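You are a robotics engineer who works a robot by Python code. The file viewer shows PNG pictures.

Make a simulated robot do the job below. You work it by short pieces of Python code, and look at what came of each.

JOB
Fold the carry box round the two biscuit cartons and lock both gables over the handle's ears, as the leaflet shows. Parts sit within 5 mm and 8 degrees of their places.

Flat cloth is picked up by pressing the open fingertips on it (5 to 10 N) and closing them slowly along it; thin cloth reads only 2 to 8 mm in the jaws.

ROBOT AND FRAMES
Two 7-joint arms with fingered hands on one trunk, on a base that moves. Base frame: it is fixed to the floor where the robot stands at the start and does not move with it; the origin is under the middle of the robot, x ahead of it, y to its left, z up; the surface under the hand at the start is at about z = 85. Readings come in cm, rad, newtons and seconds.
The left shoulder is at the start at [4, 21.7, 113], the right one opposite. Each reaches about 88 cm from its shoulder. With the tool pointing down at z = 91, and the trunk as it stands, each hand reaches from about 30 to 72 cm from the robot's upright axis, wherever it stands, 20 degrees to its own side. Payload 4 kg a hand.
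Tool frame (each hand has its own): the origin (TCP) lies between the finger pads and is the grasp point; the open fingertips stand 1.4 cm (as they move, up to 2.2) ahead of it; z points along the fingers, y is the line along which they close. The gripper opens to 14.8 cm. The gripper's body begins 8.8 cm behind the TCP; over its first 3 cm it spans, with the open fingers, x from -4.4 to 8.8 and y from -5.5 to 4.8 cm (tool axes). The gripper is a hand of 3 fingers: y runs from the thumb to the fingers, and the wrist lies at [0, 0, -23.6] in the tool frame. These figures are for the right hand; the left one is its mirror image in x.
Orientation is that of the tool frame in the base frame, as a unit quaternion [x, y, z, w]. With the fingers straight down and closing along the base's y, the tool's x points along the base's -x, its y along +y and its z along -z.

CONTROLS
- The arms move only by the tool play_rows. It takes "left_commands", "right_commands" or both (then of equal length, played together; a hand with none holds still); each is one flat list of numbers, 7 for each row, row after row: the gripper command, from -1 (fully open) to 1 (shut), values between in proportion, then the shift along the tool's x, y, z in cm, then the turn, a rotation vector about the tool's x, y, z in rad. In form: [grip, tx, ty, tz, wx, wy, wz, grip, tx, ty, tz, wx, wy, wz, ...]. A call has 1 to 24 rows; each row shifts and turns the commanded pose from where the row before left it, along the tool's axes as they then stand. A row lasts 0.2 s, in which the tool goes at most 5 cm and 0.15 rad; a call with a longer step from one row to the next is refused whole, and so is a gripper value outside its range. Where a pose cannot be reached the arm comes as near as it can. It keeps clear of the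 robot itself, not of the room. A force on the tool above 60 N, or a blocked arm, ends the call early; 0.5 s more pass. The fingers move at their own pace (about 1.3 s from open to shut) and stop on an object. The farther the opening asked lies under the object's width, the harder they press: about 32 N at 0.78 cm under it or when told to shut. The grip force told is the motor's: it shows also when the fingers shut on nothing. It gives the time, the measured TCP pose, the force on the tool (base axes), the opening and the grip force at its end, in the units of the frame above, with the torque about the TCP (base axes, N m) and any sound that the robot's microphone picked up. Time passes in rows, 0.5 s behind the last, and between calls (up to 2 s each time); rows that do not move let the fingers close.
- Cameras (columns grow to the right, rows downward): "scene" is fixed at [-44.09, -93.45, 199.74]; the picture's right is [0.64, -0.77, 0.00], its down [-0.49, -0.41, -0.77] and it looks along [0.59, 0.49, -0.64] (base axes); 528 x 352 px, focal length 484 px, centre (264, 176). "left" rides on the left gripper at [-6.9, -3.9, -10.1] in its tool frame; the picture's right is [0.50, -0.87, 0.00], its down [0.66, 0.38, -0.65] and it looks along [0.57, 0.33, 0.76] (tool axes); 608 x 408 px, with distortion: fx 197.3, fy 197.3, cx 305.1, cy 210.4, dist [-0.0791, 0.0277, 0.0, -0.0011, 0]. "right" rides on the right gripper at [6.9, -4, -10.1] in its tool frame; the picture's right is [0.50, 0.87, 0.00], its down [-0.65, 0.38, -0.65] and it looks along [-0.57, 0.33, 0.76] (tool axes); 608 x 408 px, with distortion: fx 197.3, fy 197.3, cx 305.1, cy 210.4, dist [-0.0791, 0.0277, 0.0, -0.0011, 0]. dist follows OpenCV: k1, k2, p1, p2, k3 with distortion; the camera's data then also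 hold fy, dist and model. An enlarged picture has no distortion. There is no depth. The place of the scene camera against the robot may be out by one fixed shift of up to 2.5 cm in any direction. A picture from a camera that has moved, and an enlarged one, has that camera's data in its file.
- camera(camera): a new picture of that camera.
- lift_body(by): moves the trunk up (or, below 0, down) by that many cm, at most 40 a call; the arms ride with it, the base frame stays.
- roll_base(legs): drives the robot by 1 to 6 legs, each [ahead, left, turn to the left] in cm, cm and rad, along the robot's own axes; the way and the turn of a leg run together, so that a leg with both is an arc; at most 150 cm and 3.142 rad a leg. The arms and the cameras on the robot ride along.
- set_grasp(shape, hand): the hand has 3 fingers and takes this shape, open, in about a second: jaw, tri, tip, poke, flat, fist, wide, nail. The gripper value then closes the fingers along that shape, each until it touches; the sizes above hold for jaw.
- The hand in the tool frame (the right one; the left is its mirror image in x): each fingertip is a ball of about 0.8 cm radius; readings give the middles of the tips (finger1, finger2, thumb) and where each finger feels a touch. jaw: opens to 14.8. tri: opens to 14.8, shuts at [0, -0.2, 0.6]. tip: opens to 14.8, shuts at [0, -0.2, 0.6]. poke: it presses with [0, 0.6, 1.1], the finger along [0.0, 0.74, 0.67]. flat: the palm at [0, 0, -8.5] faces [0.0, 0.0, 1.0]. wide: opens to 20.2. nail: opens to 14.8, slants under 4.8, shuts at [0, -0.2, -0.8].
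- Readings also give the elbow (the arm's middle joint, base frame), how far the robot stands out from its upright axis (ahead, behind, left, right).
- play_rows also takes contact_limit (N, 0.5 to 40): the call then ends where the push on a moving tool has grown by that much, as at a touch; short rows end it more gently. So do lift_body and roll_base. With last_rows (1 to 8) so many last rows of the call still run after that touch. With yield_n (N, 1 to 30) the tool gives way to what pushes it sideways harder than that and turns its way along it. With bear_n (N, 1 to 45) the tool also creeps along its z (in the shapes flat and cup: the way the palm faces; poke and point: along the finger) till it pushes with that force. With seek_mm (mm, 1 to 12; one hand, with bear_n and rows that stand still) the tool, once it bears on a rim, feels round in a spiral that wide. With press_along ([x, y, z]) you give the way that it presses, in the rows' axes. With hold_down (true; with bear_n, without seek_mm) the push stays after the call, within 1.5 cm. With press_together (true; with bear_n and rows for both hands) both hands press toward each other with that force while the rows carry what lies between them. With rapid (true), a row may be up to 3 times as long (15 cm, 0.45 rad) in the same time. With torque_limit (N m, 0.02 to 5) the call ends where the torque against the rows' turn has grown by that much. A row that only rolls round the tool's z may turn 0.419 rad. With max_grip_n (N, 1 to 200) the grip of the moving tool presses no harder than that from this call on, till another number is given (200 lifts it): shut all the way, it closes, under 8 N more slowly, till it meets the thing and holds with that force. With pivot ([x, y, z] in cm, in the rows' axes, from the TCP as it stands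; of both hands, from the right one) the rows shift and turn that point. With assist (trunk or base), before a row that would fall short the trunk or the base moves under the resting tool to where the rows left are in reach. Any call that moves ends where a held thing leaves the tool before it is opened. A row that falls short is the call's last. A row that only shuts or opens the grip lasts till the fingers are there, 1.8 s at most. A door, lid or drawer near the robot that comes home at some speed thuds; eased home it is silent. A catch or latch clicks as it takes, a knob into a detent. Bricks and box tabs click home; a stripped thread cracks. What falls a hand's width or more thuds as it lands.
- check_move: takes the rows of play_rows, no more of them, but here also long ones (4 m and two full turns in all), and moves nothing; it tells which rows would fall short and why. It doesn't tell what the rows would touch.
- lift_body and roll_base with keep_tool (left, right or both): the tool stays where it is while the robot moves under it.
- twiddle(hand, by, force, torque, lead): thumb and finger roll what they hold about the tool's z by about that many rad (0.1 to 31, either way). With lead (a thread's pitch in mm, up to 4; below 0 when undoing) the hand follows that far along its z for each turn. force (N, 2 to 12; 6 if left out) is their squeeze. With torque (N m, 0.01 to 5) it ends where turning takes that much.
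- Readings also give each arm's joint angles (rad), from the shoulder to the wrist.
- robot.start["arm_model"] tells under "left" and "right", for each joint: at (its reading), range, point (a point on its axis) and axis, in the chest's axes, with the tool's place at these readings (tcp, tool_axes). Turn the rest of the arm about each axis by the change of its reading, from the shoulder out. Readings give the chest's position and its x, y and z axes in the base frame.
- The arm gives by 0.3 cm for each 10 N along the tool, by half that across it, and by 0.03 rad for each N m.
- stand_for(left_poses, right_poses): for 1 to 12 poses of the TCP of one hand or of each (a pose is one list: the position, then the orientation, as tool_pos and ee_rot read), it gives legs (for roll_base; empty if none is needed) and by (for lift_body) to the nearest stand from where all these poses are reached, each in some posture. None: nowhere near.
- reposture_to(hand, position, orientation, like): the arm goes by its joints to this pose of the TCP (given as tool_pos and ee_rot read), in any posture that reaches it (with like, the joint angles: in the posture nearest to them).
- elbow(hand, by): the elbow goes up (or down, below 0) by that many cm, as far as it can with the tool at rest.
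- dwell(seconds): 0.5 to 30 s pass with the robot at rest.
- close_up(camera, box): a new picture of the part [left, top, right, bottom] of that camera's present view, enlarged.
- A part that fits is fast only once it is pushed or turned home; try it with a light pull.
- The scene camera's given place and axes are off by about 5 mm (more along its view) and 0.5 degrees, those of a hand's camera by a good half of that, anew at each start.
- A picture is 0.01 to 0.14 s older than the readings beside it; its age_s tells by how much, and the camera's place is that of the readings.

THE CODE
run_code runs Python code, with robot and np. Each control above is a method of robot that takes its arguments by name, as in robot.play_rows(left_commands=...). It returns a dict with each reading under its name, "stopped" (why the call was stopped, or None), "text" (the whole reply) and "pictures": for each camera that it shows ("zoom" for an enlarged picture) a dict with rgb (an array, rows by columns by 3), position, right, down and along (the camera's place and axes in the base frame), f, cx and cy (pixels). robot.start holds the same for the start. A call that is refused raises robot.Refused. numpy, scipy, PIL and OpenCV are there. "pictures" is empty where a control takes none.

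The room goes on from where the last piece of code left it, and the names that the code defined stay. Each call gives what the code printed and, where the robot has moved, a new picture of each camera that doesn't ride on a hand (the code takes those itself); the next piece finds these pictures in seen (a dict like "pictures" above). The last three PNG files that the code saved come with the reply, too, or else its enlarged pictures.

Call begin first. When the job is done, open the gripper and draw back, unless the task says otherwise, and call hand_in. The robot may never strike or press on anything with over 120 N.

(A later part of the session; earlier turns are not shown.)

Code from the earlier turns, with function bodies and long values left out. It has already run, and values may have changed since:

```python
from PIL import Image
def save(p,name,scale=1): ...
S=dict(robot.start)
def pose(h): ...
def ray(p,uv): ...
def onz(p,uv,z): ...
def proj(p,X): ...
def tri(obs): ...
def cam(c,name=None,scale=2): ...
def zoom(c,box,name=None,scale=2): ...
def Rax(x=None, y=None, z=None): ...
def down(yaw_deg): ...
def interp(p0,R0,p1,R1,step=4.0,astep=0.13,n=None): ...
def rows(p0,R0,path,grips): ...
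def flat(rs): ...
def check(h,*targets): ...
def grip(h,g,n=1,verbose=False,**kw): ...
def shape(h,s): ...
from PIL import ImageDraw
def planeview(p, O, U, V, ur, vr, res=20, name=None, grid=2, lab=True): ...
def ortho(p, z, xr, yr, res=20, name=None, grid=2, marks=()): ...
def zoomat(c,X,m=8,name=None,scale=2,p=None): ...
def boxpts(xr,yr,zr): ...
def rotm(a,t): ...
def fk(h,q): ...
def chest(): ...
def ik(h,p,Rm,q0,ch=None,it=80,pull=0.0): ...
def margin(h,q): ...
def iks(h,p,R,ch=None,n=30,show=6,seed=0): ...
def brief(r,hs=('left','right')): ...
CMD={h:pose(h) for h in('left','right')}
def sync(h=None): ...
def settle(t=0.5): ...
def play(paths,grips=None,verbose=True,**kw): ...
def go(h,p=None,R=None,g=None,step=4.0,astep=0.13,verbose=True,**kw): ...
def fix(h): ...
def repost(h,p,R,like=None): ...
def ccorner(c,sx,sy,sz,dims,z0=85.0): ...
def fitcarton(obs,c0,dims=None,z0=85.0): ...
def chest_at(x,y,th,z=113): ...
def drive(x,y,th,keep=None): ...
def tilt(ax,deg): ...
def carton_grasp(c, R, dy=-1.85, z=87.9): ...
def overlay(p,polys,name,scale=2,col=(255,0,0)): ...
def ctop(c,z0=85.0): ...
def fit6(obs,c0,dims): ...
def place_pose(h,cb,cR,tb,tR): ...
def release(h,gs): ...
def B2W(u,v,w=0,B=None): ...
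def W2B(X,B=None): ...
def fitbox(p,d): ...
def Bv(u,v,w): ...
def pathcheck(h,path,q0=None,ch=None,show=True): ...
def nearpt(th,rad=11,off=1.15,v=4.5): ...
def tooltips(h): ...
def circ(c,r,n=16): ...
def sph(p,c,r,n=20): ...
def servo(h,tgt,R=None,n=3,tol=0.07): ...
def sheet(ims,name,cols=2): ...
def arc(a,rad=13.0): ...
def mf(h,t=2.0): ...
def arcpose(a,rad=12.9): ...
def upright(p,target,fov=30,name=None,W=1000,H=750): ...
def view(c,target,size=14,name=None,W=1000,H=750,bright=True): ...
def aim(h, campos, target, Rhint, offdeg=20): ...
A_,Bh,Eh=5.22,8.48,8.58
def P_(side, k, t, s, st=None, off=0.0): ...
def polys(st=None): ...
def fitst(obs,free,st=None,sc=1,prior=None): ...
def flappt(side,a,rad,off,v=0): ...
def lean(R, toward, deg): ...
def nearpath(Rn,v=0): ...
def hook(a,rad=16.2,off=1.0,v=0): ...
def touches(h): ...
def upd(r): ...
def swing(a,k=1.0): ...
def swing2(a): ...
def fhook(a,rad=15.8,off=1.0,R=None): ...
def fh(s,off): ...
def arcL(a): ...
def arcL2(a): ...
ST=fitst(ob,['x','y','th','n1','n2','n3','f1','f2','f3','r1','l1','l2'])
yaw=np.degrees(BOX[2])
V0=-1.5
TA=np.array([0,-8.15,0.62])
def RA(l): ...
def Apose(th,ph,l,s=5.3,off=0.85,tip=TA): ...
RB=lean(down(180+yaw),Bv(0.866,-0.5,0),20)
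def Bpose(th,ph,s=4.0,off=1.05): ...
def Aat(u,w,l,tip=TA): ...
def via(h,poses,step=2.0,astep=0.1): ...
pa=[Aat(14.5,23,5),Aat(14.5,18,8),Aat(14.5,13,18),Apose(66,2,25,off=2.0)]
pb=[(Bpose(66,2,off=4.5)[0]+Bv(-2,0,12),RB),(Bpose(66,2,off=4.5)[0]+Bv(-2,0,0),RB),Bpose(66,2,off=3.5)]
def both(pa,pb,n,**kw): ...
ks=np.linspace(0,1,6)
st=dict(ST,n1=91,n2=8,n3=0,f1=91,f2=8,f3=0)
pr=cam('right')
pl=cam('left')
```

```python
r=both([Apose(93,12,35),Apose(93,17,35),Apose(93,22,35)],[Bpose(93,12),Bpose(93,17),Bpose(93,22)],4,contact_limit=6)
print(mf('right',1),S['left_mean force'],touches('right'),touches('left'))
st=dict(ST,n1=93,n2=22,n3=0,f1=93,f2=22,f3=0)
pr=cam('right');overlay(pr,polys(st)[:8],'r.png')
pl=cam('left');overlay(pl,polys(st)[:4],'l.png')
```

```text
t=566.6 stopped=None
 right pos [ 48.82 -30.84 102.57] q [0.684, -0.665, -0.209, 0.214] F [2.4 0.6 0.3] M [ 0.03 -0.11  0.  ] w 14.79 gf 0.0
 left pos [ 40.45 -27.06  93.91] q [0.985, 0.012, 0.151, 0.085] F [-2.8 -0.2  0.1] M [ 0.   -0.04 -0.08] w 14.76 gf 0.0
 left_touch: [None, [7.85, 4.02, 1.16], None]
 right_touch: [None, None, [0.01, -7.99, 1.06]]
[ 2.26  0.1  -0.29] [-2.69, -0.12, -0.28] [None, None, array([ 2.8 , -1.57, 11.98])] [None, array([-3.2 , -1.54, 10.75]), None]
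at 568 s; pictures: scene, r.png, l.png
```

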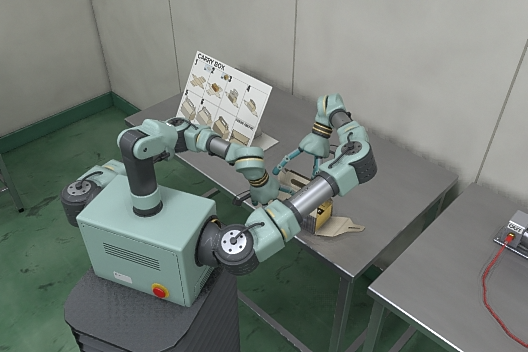

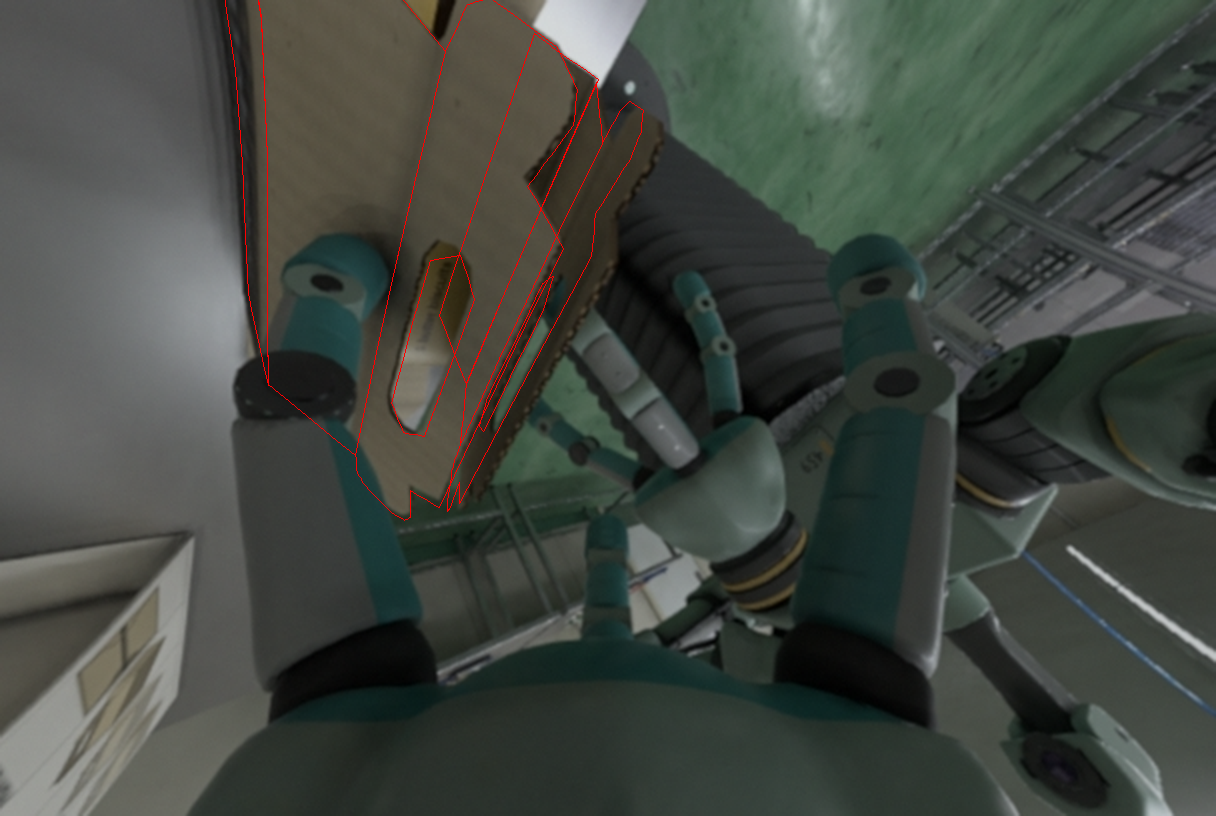

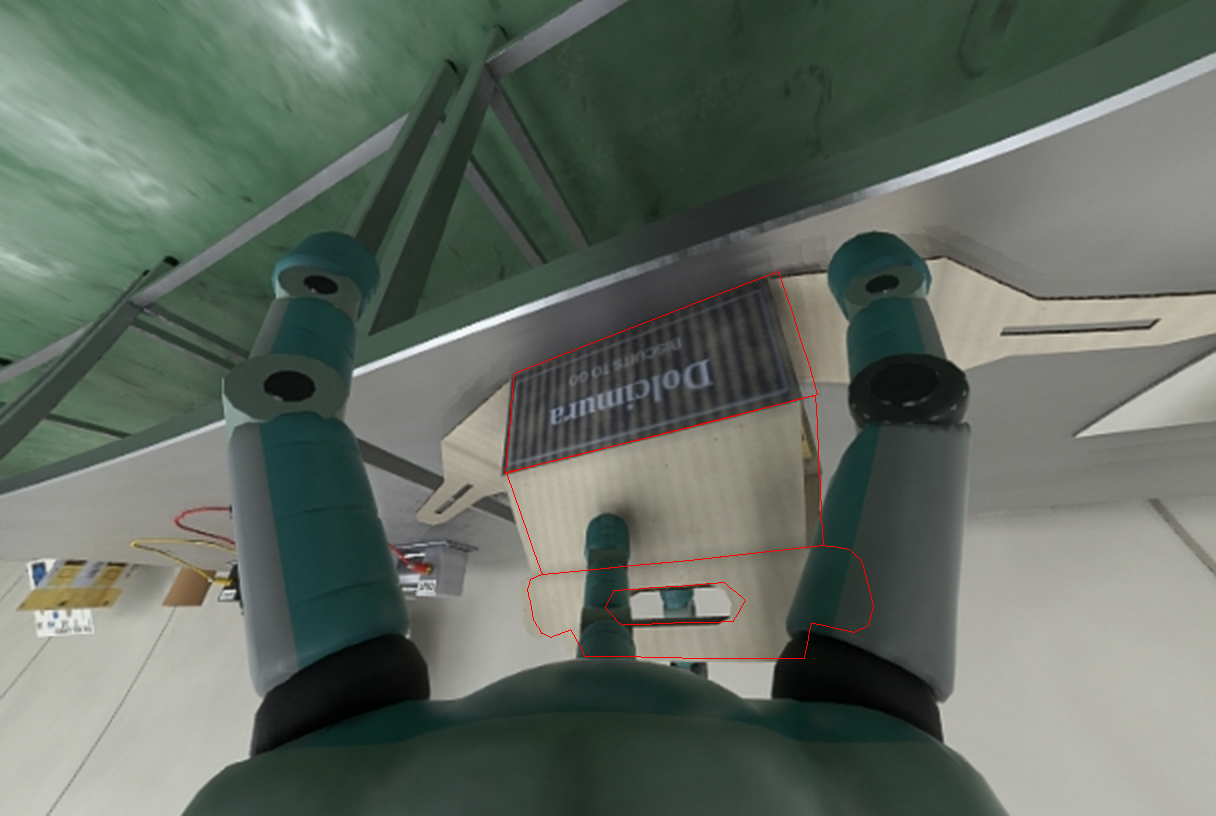

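```python
rg=lambda g:float(np.interp(g,[-1,-0.5,0,0.25,0.5,0.75,0.9,1.0],[8.17,6.3,4.48,3.55,2.6,1.58,1.05,0.7]))
gr=lambda r:float(np.interp(-r,[-8.17,-6.3,-4.48,-3.55,-2.6,-1.58,-1.05,-0.7],[-1,-0.5,0,0.25,0.5,0.75,0.9,1.0]))
thumb=CMD['right'][0]+CMD['right'][1].apply(TA);print(W2B(thumb))
path=[];gs=[]
for k in np.linspace(0,1,8)[1:]:
    l=35*(1-k);r_=8.17+(5.6-8.17)*k;R=RA(l);tip=np.array([0,-r_,0.6])
    seg=interp(*(path[-1] if path else CMD['right']),thumb-R.apply(tip),R,n=3);path+=seg;gs+=[gr(r_)]*3
r=play({'right':path},{'right':gs},contact_limit=4,max_grip_n=15);settle()
print([W2B(t) for t in tooltips('right')],touches('right'),touches('left'))
pr=cam('right');overlay(pr,polys(st)[:8],'r.png')
pl=cam('left');overlay(pl,polys(st)[:4],'l.png')
```

```text
[ 3.38 -1.5  12.1 ]
t=573.0 stopped=None
 right pos [ 49.38 -30.82  98.05] q [0.717, -0.697, 0.0, -0.002] F [ 0.4 -0.3  0.8] M [ 0.01 -0.1   0.05] w 9.63 gf 0.0
 left_touch: [None, [7.91, 4.02, 1.19], None]
 right_touch: [None, None, [0.05, -5.06, 0.9]]
[array([-5.1 , -6.47, 12.26]), array([-5.08,  3.32, 12.35]), array([ 3.4 , -1.6 , 12.34])] [None, None, array([ 2.87, -1.64, 12.01])] [None, array([-3.31, -1.5 , 10.59]), None]
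at 573 s; pictures: scene, r.png, l.png
```

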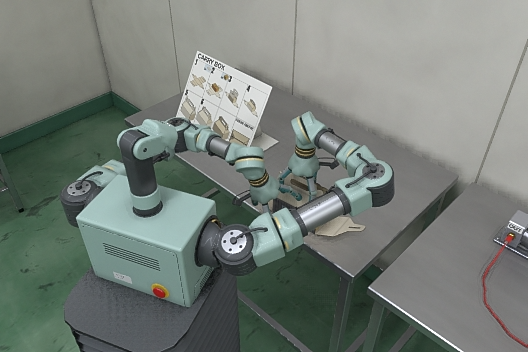

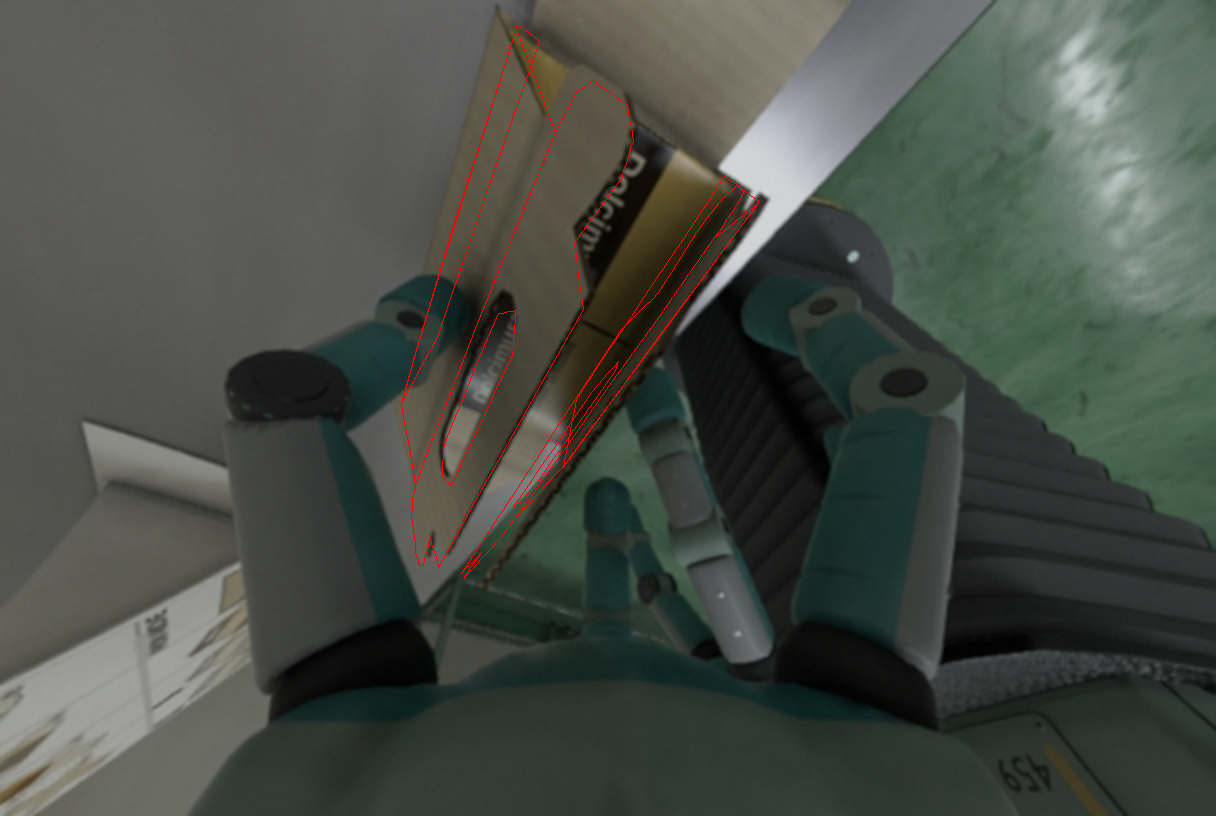

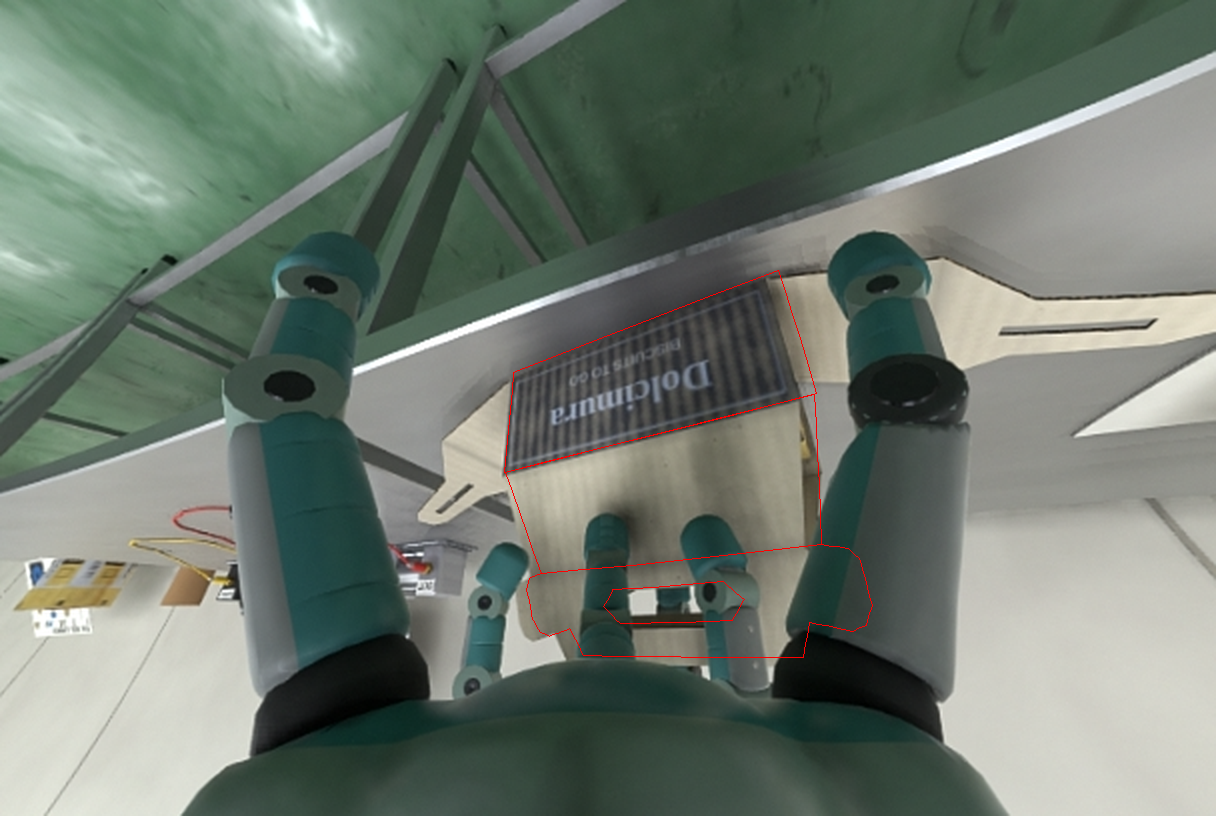

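```python
path=[];gs=[];R=RA(0)
for r_ in (5.2,4.8,4.4):
    tip=np.array([0,-r_,0.6]);seg=interp(*(path[-1] if path else CMD['right']),thumb-R.apply(tip),R,n=3);path+=seg;gs+=[gr(r_)]*3
r=play({'right':path},{'right':gs},contact_limit=6);settle()
print([W2B(t) for t in tooltips('right')],touches('right'),touches('left'))
r=go('left',CMD['left'][0]+Bv(-2.5,0,0),step=0.3)
r=go('left',CMD['left'][0]+Bv(-5,3,2),step=1.5);settle()
print([W2B(t) for t in tooltips('right')],touches('right'),S['right_mean force'],S['right_grip_force'])
pr=cam('right');overlay(pr,polys(st)[:8],'r.png')
pl=cam('left');overlay(pl,polys(st)[:4],'l.png')
```

```text
t=576.0 stopped=None
 right pos [ 50.49 -30.83  98.06] q [0.717, -0.697, 0.0, -0.002] F [-0.1  0.3  0.2] M [ 0.   -0.04 -0.01] w 7.37 gf 0.0
 left_touch: [None, [7.91, 4.03, 1.17], None]
 right_touch: [[3.85, 1.54, 0.86], [-4.04, 1.68, 0.86], [0.02, -3.8, 0.99]]
[array([-3.46, -5.49, 12.27]), array([-3.44,  2.36, 12.32]), array([ 3.41, -1.65, 12.37])] [array([-2.69, -5.49, 12.07]), array([-2.88,  2.35, 11.96]), array([ 2.69, -1.6 , 11.77])] []
t=578.8 stopped=None
 left pos [ 37.88 -27.34  93.72] q [0.985, 0.014, 0.152, 0.084] F [-0.2  0.8 -0.6] M [0.01 0.01 0.01] w 14.75 gf 0.2
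 right_touch: [None, [-3.82, 1.42, 0.84], [0.02, -3.81, 0.88]]
t=580.5 stopped=None
 left pos [ 32.95 -24.27  95.82] q [0.985, 0.014, 0.152, 0.084] F [-0.3  0.4  0.8] M [-0.02  0.   -0.01] w 14.75 gf 0.0
 right_touch: [None, [-3.86, 1.56, 0.88], [-0.03, -3.8, 0.96]]
[array([-3.32, -5.55, 12.27]), array([-3.32,  2.29, 12.24]), array([ 3.19, -1.69, 12.28])] [None, array([-2.66,  2.17, 12.06]), array([ 2.74, -1.57, 11.98])] [-0.26, 0.22, 1.13] 0.0
at 581 s; pictures: scene, r.png, l.png
```

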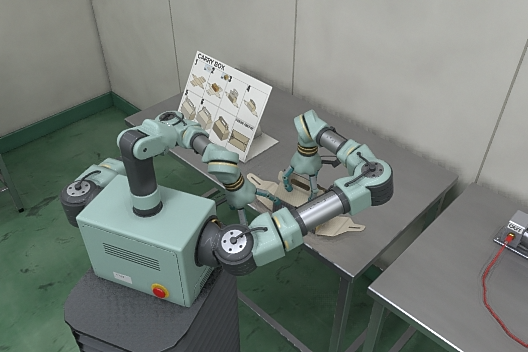

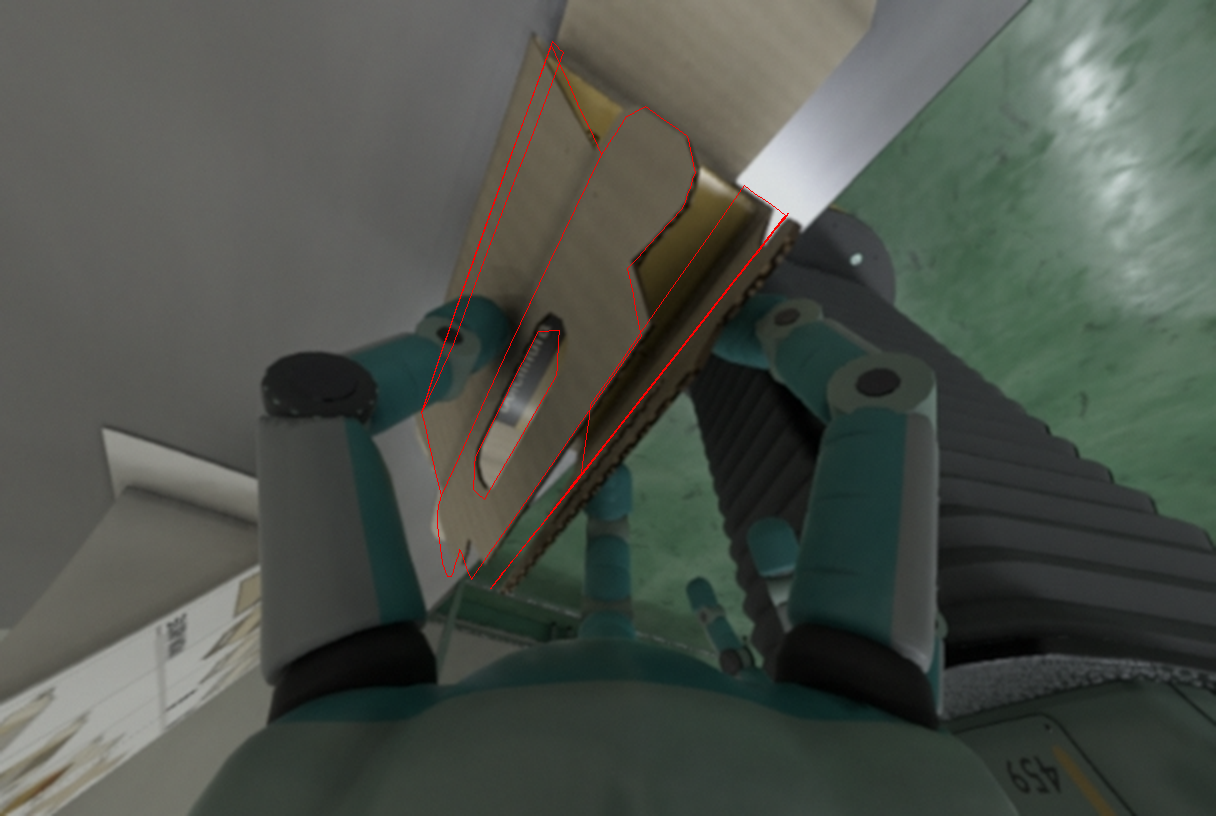

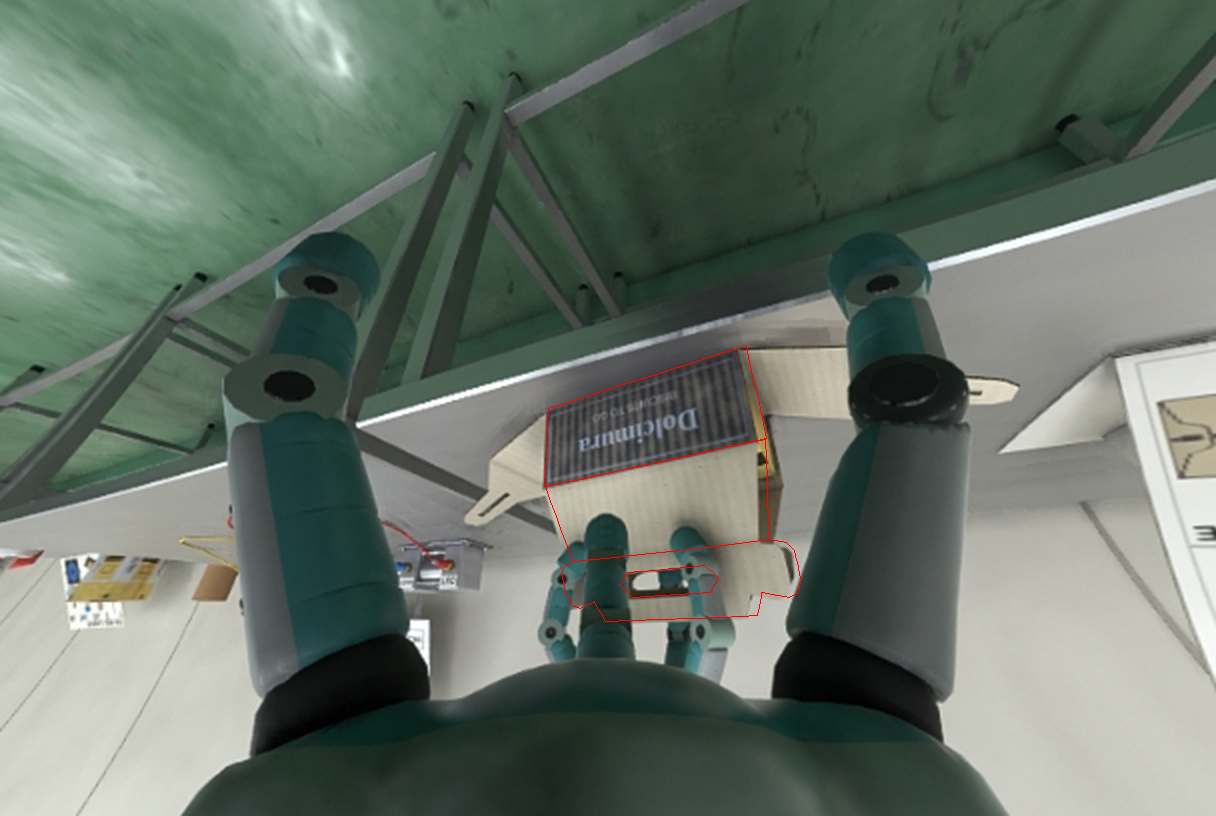

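```python
def RL(l): return lean(down(120+yaw),Bv(0,-1,0),l)
pobs=B2W(0,21,14.5)
pl_=[(B2W(-19,12,18),lean(down(165),Bv(0.5,-0.8,0),15)),(B2W(-10,21,19),RL(25)),(pobs,RL(35))]
pathcheck('left',via('left',pl_,3),show=5);check('left',*pl_)
r=play({'left':via('left',pl_,3)});settle()
pl=cam('left');overlay(pl,polys(st)[:8],'l.png')
ql=view('left',B2W(0,8,9),11,'a.png')
```

```text
0 True [ 1.66  0.01 -1.39  2.13 -2.31  1.89  2.72] m 0.28 elb [ 30.32   9.12 116.75]
5 True [ 1.9   0.3  -1.51  2.03 -1.75  1.51  2.12] m 0.48 elb [ 24.59  18.17 124.9 ]
10 True [ 1.84  0.43 -1.54  1.77 -1.57  1.53  1.23] m 0.74 elb [ 22.66  22.28 122.29]
15 True [ 1.65  0.3  -1.52  1.23 -1.48  1.55  0.67] m 0.70 elb [ 26.32  18.86 116.15]
every row is in reach
left fingertips at the last pose, as now bent (base frame): [[43.7, -5.4, 96.8], [51.0, -15.3, 103.8], [57.9, -5.0, 96.8]]
t=585.0 stopped=None
 left pos [50.94 -8.42 99.43] q [0.832, -0.467, 0.153, 0.257] F [0.6 0.5 0.1] M [-0.01  0.01 -0.01] w 14.72 gf 0.0
 right_touch: [None, [-3.85, 1.62, 0.87], [-0.03, -3.82, 0.99]]
at 585 s; pictures: scene, l.png, a.png
```

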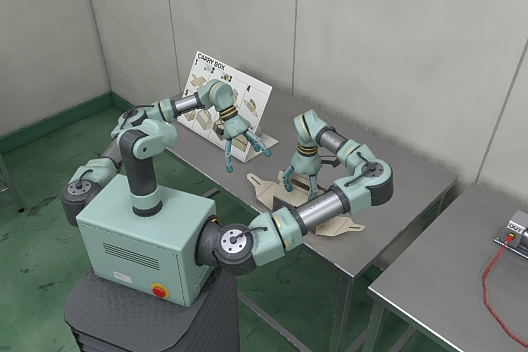

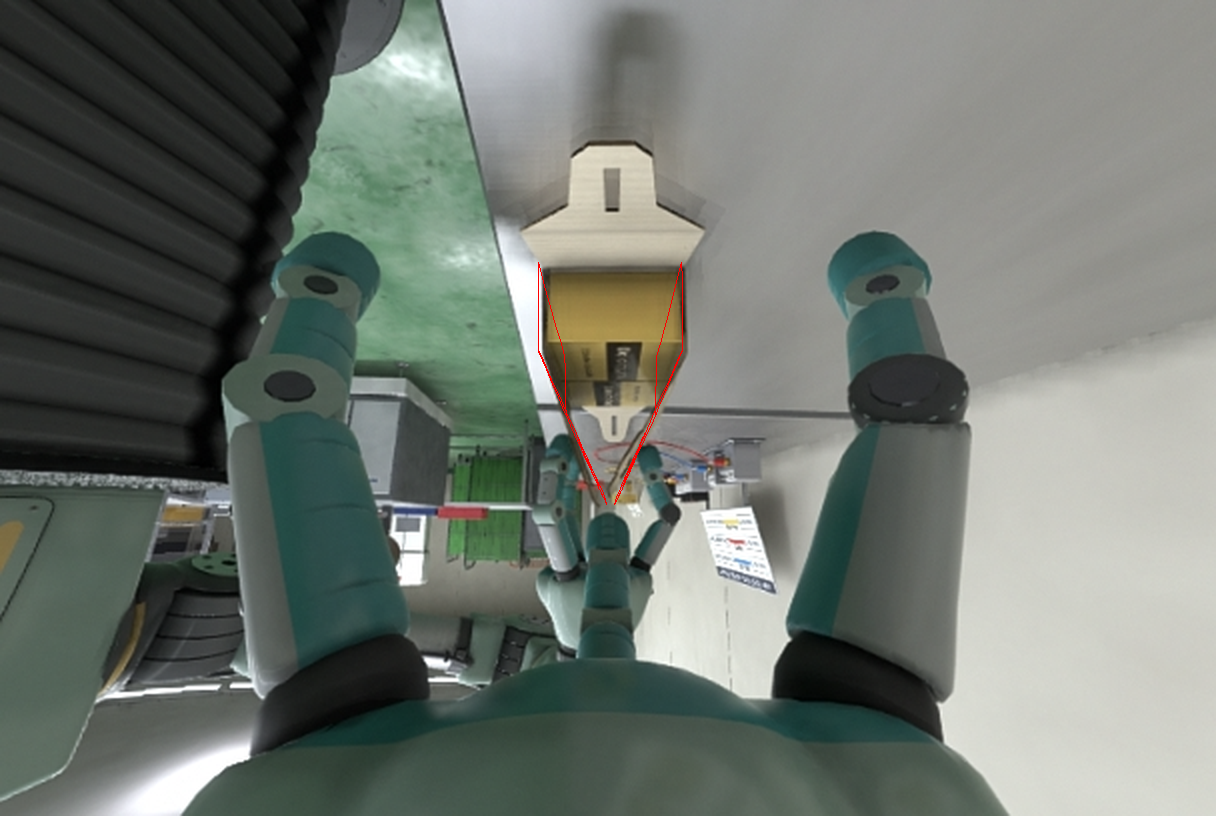

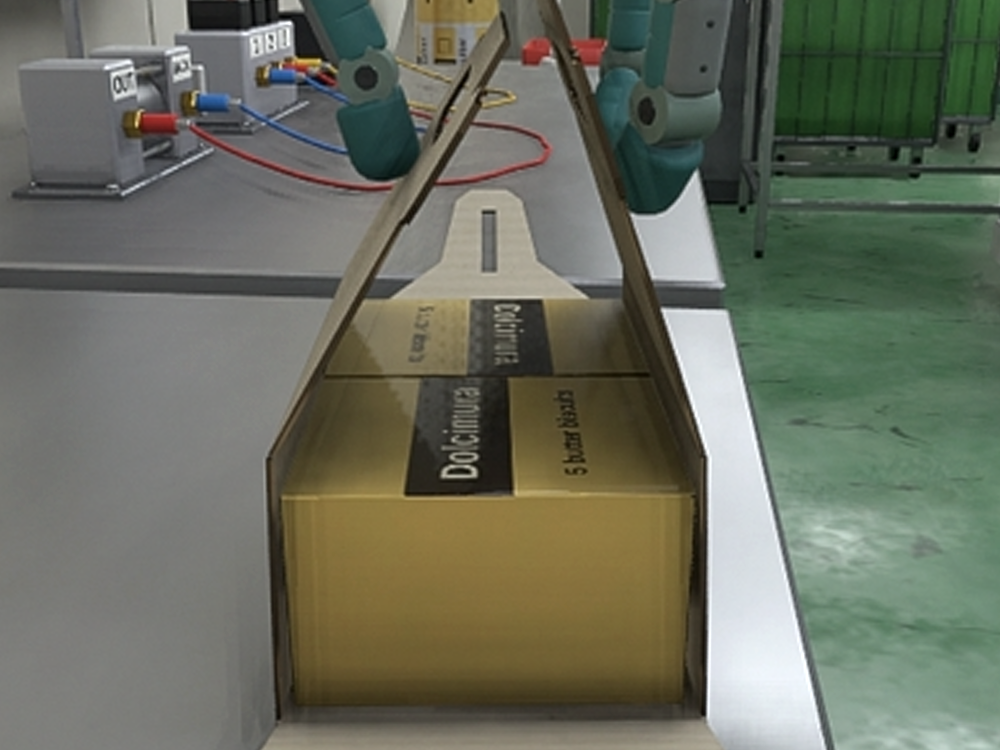

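```python
def prof(c='left',v=8.2,ur=(-7,7),wr=(-1,18),res=45,name=None,sgn=-1,B=None,marks=()):
    p=cam(c);z=zoomat(c,[B2W(u,v,w,B) for u in ur for w in wr],m=2,p=p)
    O=B2W(0,v,0,B);U=B2W(sgn,v,0,B)-O
    im=planeview(z,O,U,[0,0,-1],sorted((sgn*ur[0],sgn*ur[1])),(-wr[1],-wr[0]),res)
    im=np.clip(im*min(2.0,235/max(np.percentile(im,99),1)),0,255).astype(np.uint8)
    I=Image.fromarray(im);d=ImageDraw.Draw(I);u0=min(sgn*ur[0],sgn*ur[1])
    for w in range(int(np.ceil(wr[0])),int(wr[1])+1):
        d.text((2,(wr[1]-w)*res-5),str(w),fill=(255,0,0))
        for u in range(int(np.ceil(ur[0])),int(ur[1])+1):
            x,y=(sgn*u-u0)*res,(wr[1]-w)*res;d.ellipse([x-1,y-1,x+1,y+1],fill=(255,0,0))
    for u in range(int(np.ceil(ur[0])),int(ur[1])+1): d.text(((sgn*u-u0)*res-3,2),str(u),fill=(255,0,0))
    if name: I.save(name)
    return np.array(I)
def squeeze(psi,th=92,s=5.4,uc=0.0,dw=0):
    p=np.radians(psi);t=np.radians(th)
    d=A_+7*np.cos(t)-s*np.sin(p)+0.82*np.cos(p);w=7*np.sin(t)+s*np.cos(p)+0.82*np.sin(p)
    r_=2*d/1.5;return B2W(uc+d-r_,V0,w+0.6+dw),gr(r_)
ims=[prof()]
for psi in (29,33,38):
    p,g=squeeze(psi);r=play({'right':interp(*CMD['right'],p,RA(0),n=4)},{'right':g},verbose=False,contact_limit=10);settle()
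    print(psi,g,S['right_grip_width'],S['right_grip_force'],S['right_mean force'],[W2B(t) for t in tooltips('right')])
    ims.append(prof())
    if r['bad']: break
sheet(ims,'a.png',cols=2)
```

```text
29 0.10217930695104764 5.65 1.3 [-0.05, 0.38, 1.63] [array([-3.  , -4.6 , 12.43]), array([-3.08,  1.38, 12.39]), array([ 2.4 , -1.52, 12.27])]
33 0.22854387106932086 5.85 0.1 [-0.86, -0.57, 2.23] [array([-2.88, -4.79, 12.24]), array([-3.05,  1.57, 12.21]), array([ 2.54, -1.55, 12.28])]
38 0.3781402195503686 4.77 4.5 [-1.33, 0.74, 3.31] [array([-2.42, -3.9 , 12.13]), array([-2.52,  0.69, 12.16]), array([ 2.53, -1.62, 12.04])]
at 591 s; pictures: scene, a.png
```

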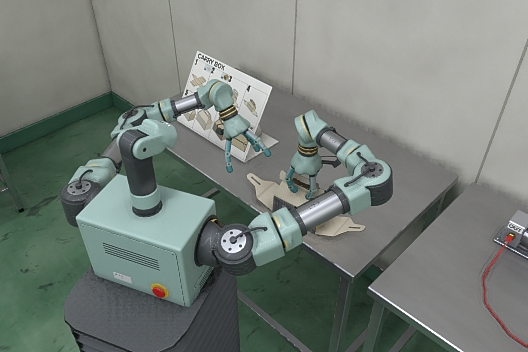

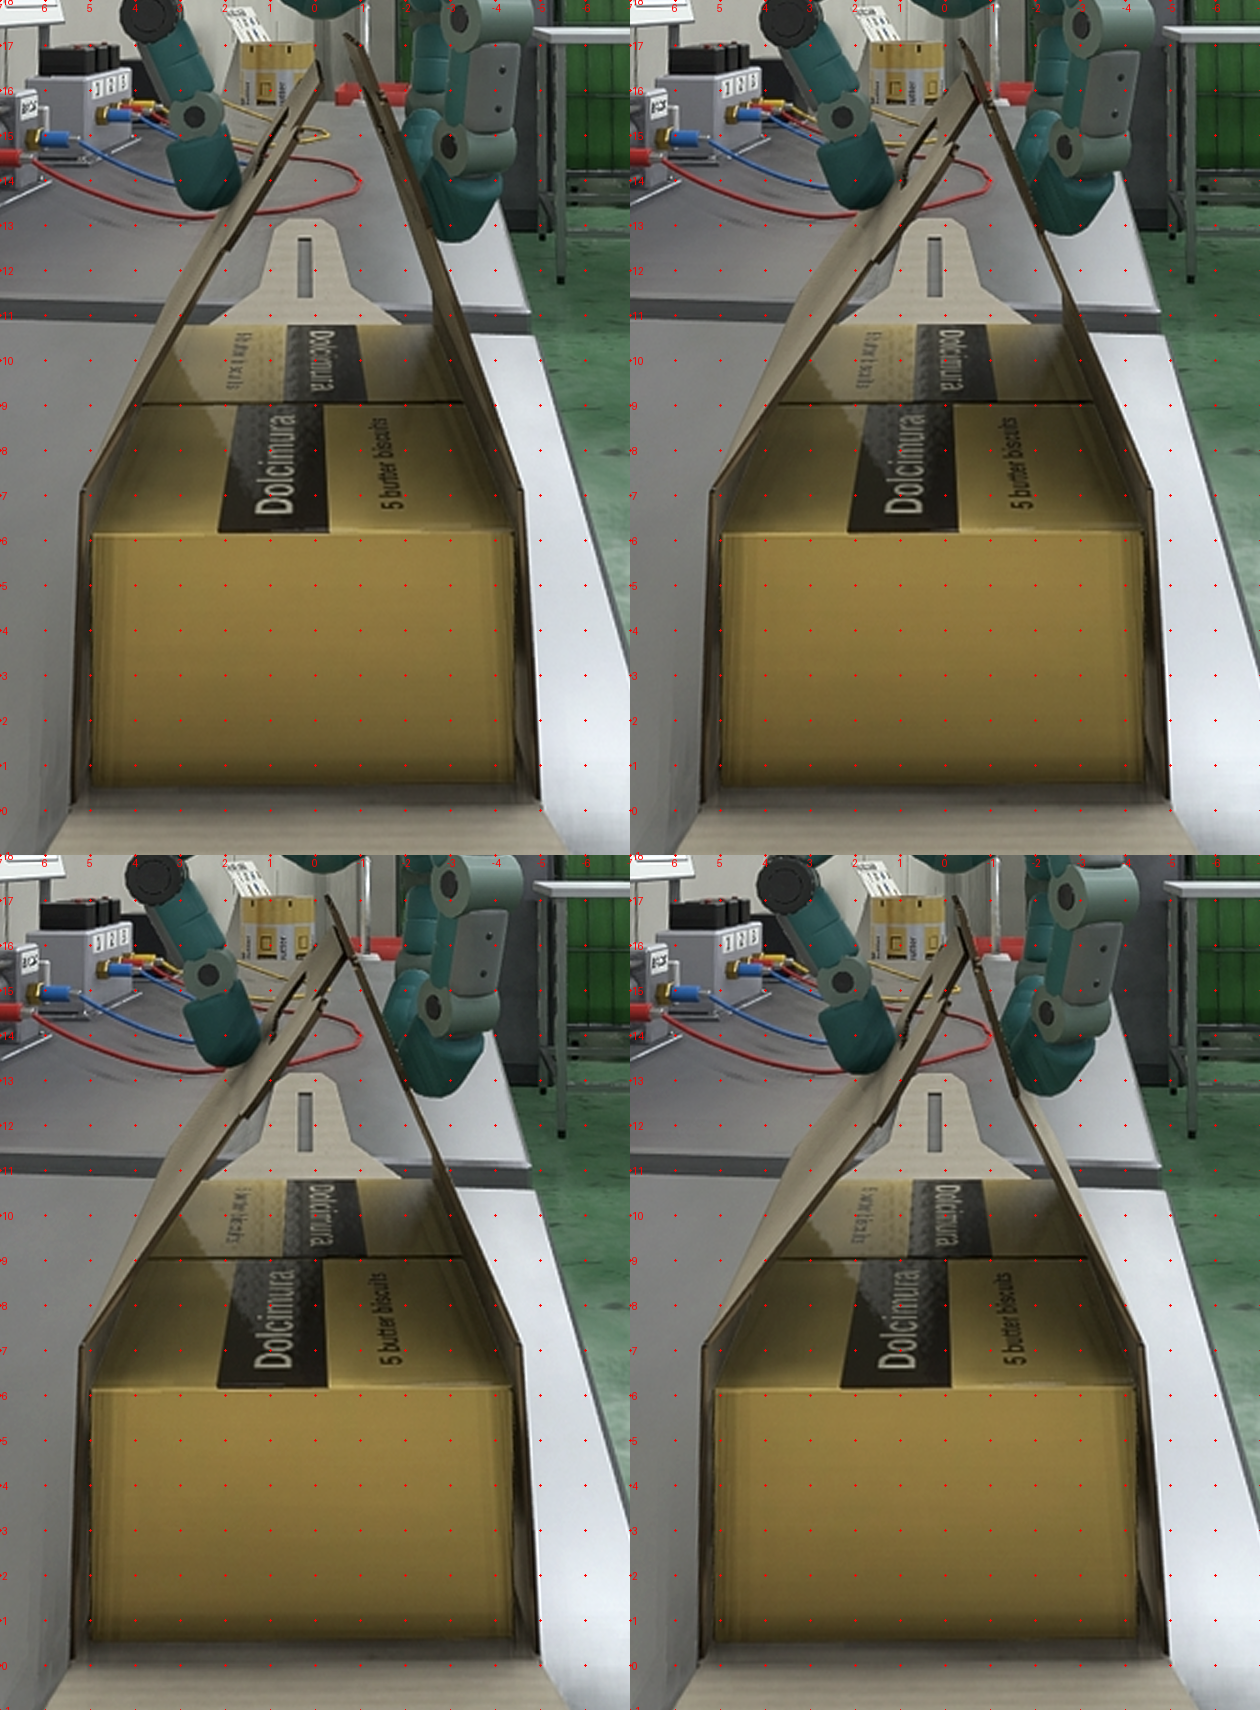

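```python
ims=[]
for psi in (43,48,52,55):
    p,g=squeeze(psi,uc=0.1);r=play({'right':interp(*CMD['right'],p,RA(0),n=4)},{'right':g},verbose=False,contact_limit=10);settle()
    print(psi,'%.2f'%g,S['right_grip_width'],S['right_grip_force'],S['right_mean force'],[W2B(t) for t in tooltips('right')],touches('right'))
    ims.append(prof(wr=(4,18)))
    if r['bad']: break
sheet(ims,'a.png',cols=2)
```

```text
43 0.52 4.66 4.8 [-1.6, -0.16, 6.3] [array([-2.22, -3.74, 12.02]), array([-2.34,  0.74, 12.14]), array([ 2.47, -1.41, 11.94])] [array([-1.81, -3.95, 11.18]), array([-1.83,  0.84, 11.17]), array([ 2.06, -1.53, 11.63])]
48 0.64 4.67 5.3 [-2.81, -0.68, 8.53] [array([-2.04, -3.72, 11.98]), array([-2.17,  0.68, 11.96]), array([ 2.54, -1.45, 11.85])] [array([-1.64, -3.79, 10.95]), array([-1.7 ,  0.81, 11.11]), array([ 2.03, -1.54, 11.52])]
52 0.74 4.67 4.1 [-2.54, -1.64, 10.0] [array([-1.92, -3.74, 11.76]), array([-1.87,  0.53, 11.74]), array([ 2.5 , -1.52, 11.66])] [array([-1.54, -3.82, 10.71]), array([-1.47,  0.64, 10.88]), array([ 2.09, -1.62, 11.38])]
55 0.81 4.61 4.7 [-1.94, -1.28, 10.99] [array([-1.89, -3.49, 11.64]), array([-1.82,  0.7 , 11.6 ]), array([ 2.61, -1.34, 11.48])] [array([-1.41, -3.53, 10.67]), array([-1.38,  0.8 , 10.76]), array([ 2.12, -1.5 , 11.2 ])]
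at 598 s; pictures: scene, a.png
```

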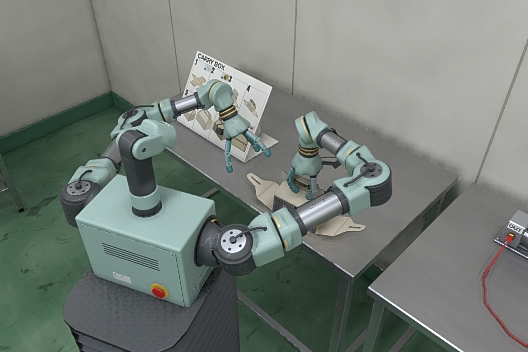

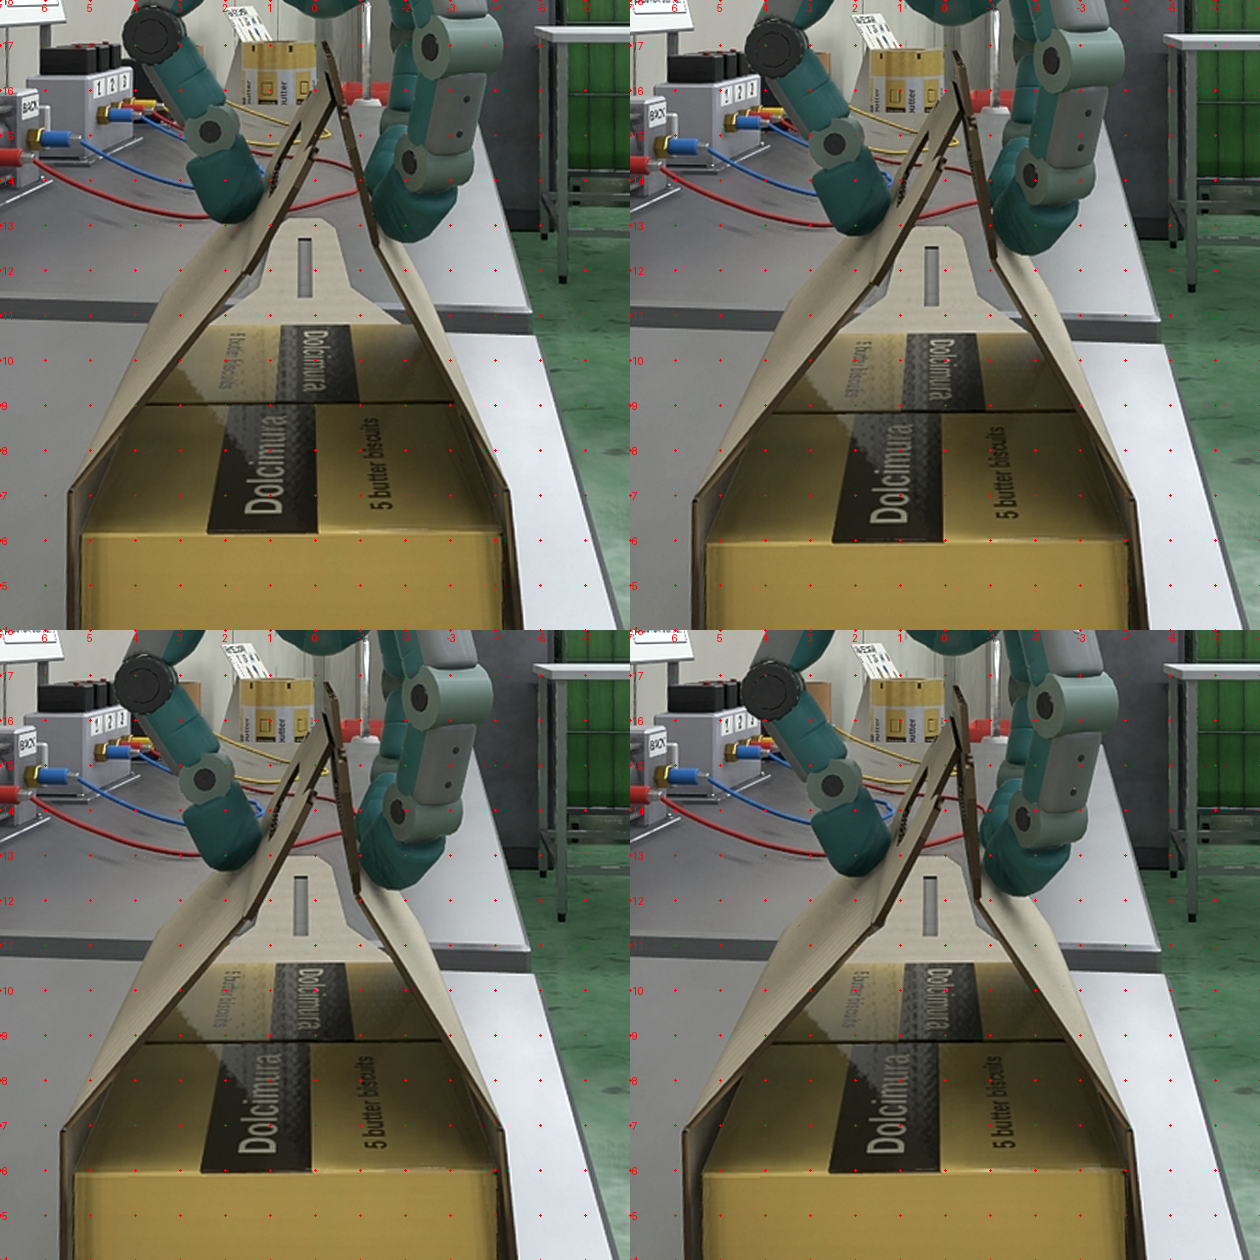

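```python
ims=[prof()]
r=go('right',CMD['right'][0]+Bv(-0.4,0,0.5),step=0.2);settle()
print(S['right_grip_width'],S['right_grip_force'],S['right_mean force'],[W2B(t) for t in tooltips('right')],touches('right'))
ims.append(prof())
r=grip('right',0.82,n=2,verbose=True,max_grip_n=25);print(r['text']);settle()
print(S['right_grip_width'],S['right_grip_force'],S['right_mean force'],[W2B(t) for t in tooltips('right')],touches('right'))
ims.append(prof())
sheet(ims,'a.png',cols=3)
```

```text
t=599.6 stopped=None
 right pos [ 50.97 -30.57  97.24] q [0.717, -0.697, 0.0, -0.002] F [0.2 0.7 4.6] M [ 0.05 -0.01  0.01] w 4.52 gf 5.0
 right_touch: [[2.23, 0.89, 1.28], [-2.23, 0.9, 1.23], [-0.01, -2.66, 0.91]]
4.52 4.8 [0.15, 0.37, 2.64] [array([-2.12, -3.46, 11.71]), array([-2.1 ,  0.69, 11.74]), array([ 2.35, -1.38, 11.57])] [array([-1.63, -3.49, 10.78]), array([-1.61,  0.81, 10.83]), array([ 1.94, -1.36, 11.14])]
t=600.7 stopped=None
 right pos [ 50.89 -30.74  97.24] q [0.718, -0.696, -0.001, -0.002] F [-0.9  0.   4.3] M [ 0.07  0.02 -0.01] w 4.36 gf 5.1
 right_touch: [[2.12, 0.89, 1.32], [-2.17, 0.88, 1.34], [-0.06, -2.56, 0.93]]
[[1.96, 1.29, 0.43], [-2.09, 1.39, 0.38], [-0.1, -2.91, 0.57]]
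time_s: 600.7
left_tool_pos: [50.95, -8.4, 99.38]
left_ee_rot: [0.833, -0.466, 0.153, 0.256]
left_wrist_force: [0.8, 0.4, 0.6]
left_mean force: [-0.03, 0.03, -0.21]
left_moment: [0.01, 0.0, 0.02]
left_grip_width: 14.72
left_grip_force: 0.0
left_shape: jaw
left_fingertips: [[-7.08, 4.13, 0.67], [7.11, 4.05, 0.61], [-0.03, -8.27, 0.6]]
left_joint angles: [1.534, 0.279, -1.288, 1.255, -1.749, 1.717, 0.682]
left_elbow: [26.46, 18.73, 112.51]
right_tool_pos: [50.89, -30.74, 97.24]
right_ee_rot: [0.718, -0.696, -0.001, -0.002]
right_wrist_force: [-0.9, 0.0, 4.3]
right_mean force: [0.0, 0.66, 3.7]
right_moment: [0.07, 0.02, -0.01]
right_grip_width: 4.36
right_grip_force: 5.1
right_shape: jaw
right_fingertips: [[1.96, 1.29, 0.43], [-2.09, 1.39, 0.38], [-0.1, -2.91, 0.57]]
right_touch: [[2.12, 0.89, 1.32], [-2.17, 0.88, 1.34], [-0.06, -2.56, 0.93]]
right_joint angles: [1.925, 0.846, -1.81, 1.864, -1.93, 1.847, 0.693]
right_elbow: [40.54, -57.09, 121.82]
right joints allow a turn about the tool's z of: [2.793, -3.665]
trunk travel left (down, up): [-30.1, 20.5]
robot x, y, heading: [-1.8, -21.57, 0.32]
stands out: [63.6, 27.6, 36.5, 54.4]
chest position: [-1.62, -21.4, 112.99]
chest axes: [[0.9488, 0.3159, -0.0045], [-0.3159, 0.9488, 0.0006], [0.0045, 0.0008, 1.0]]
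4.34 4.4 [-0.33, 0.25, 4.17] [array([-2.04, -3.52, 11.65]), array([-2.15,  0.53, 11.72]), array([ 2.16, -1.45, 11.52])] [array([-1.69, -3.67, 10.78]), array([-1.66,  0.68, 10.69]), array([ 1.82, -1.56, 11.21])]
at 601 s; pictures: scene, a.png
```

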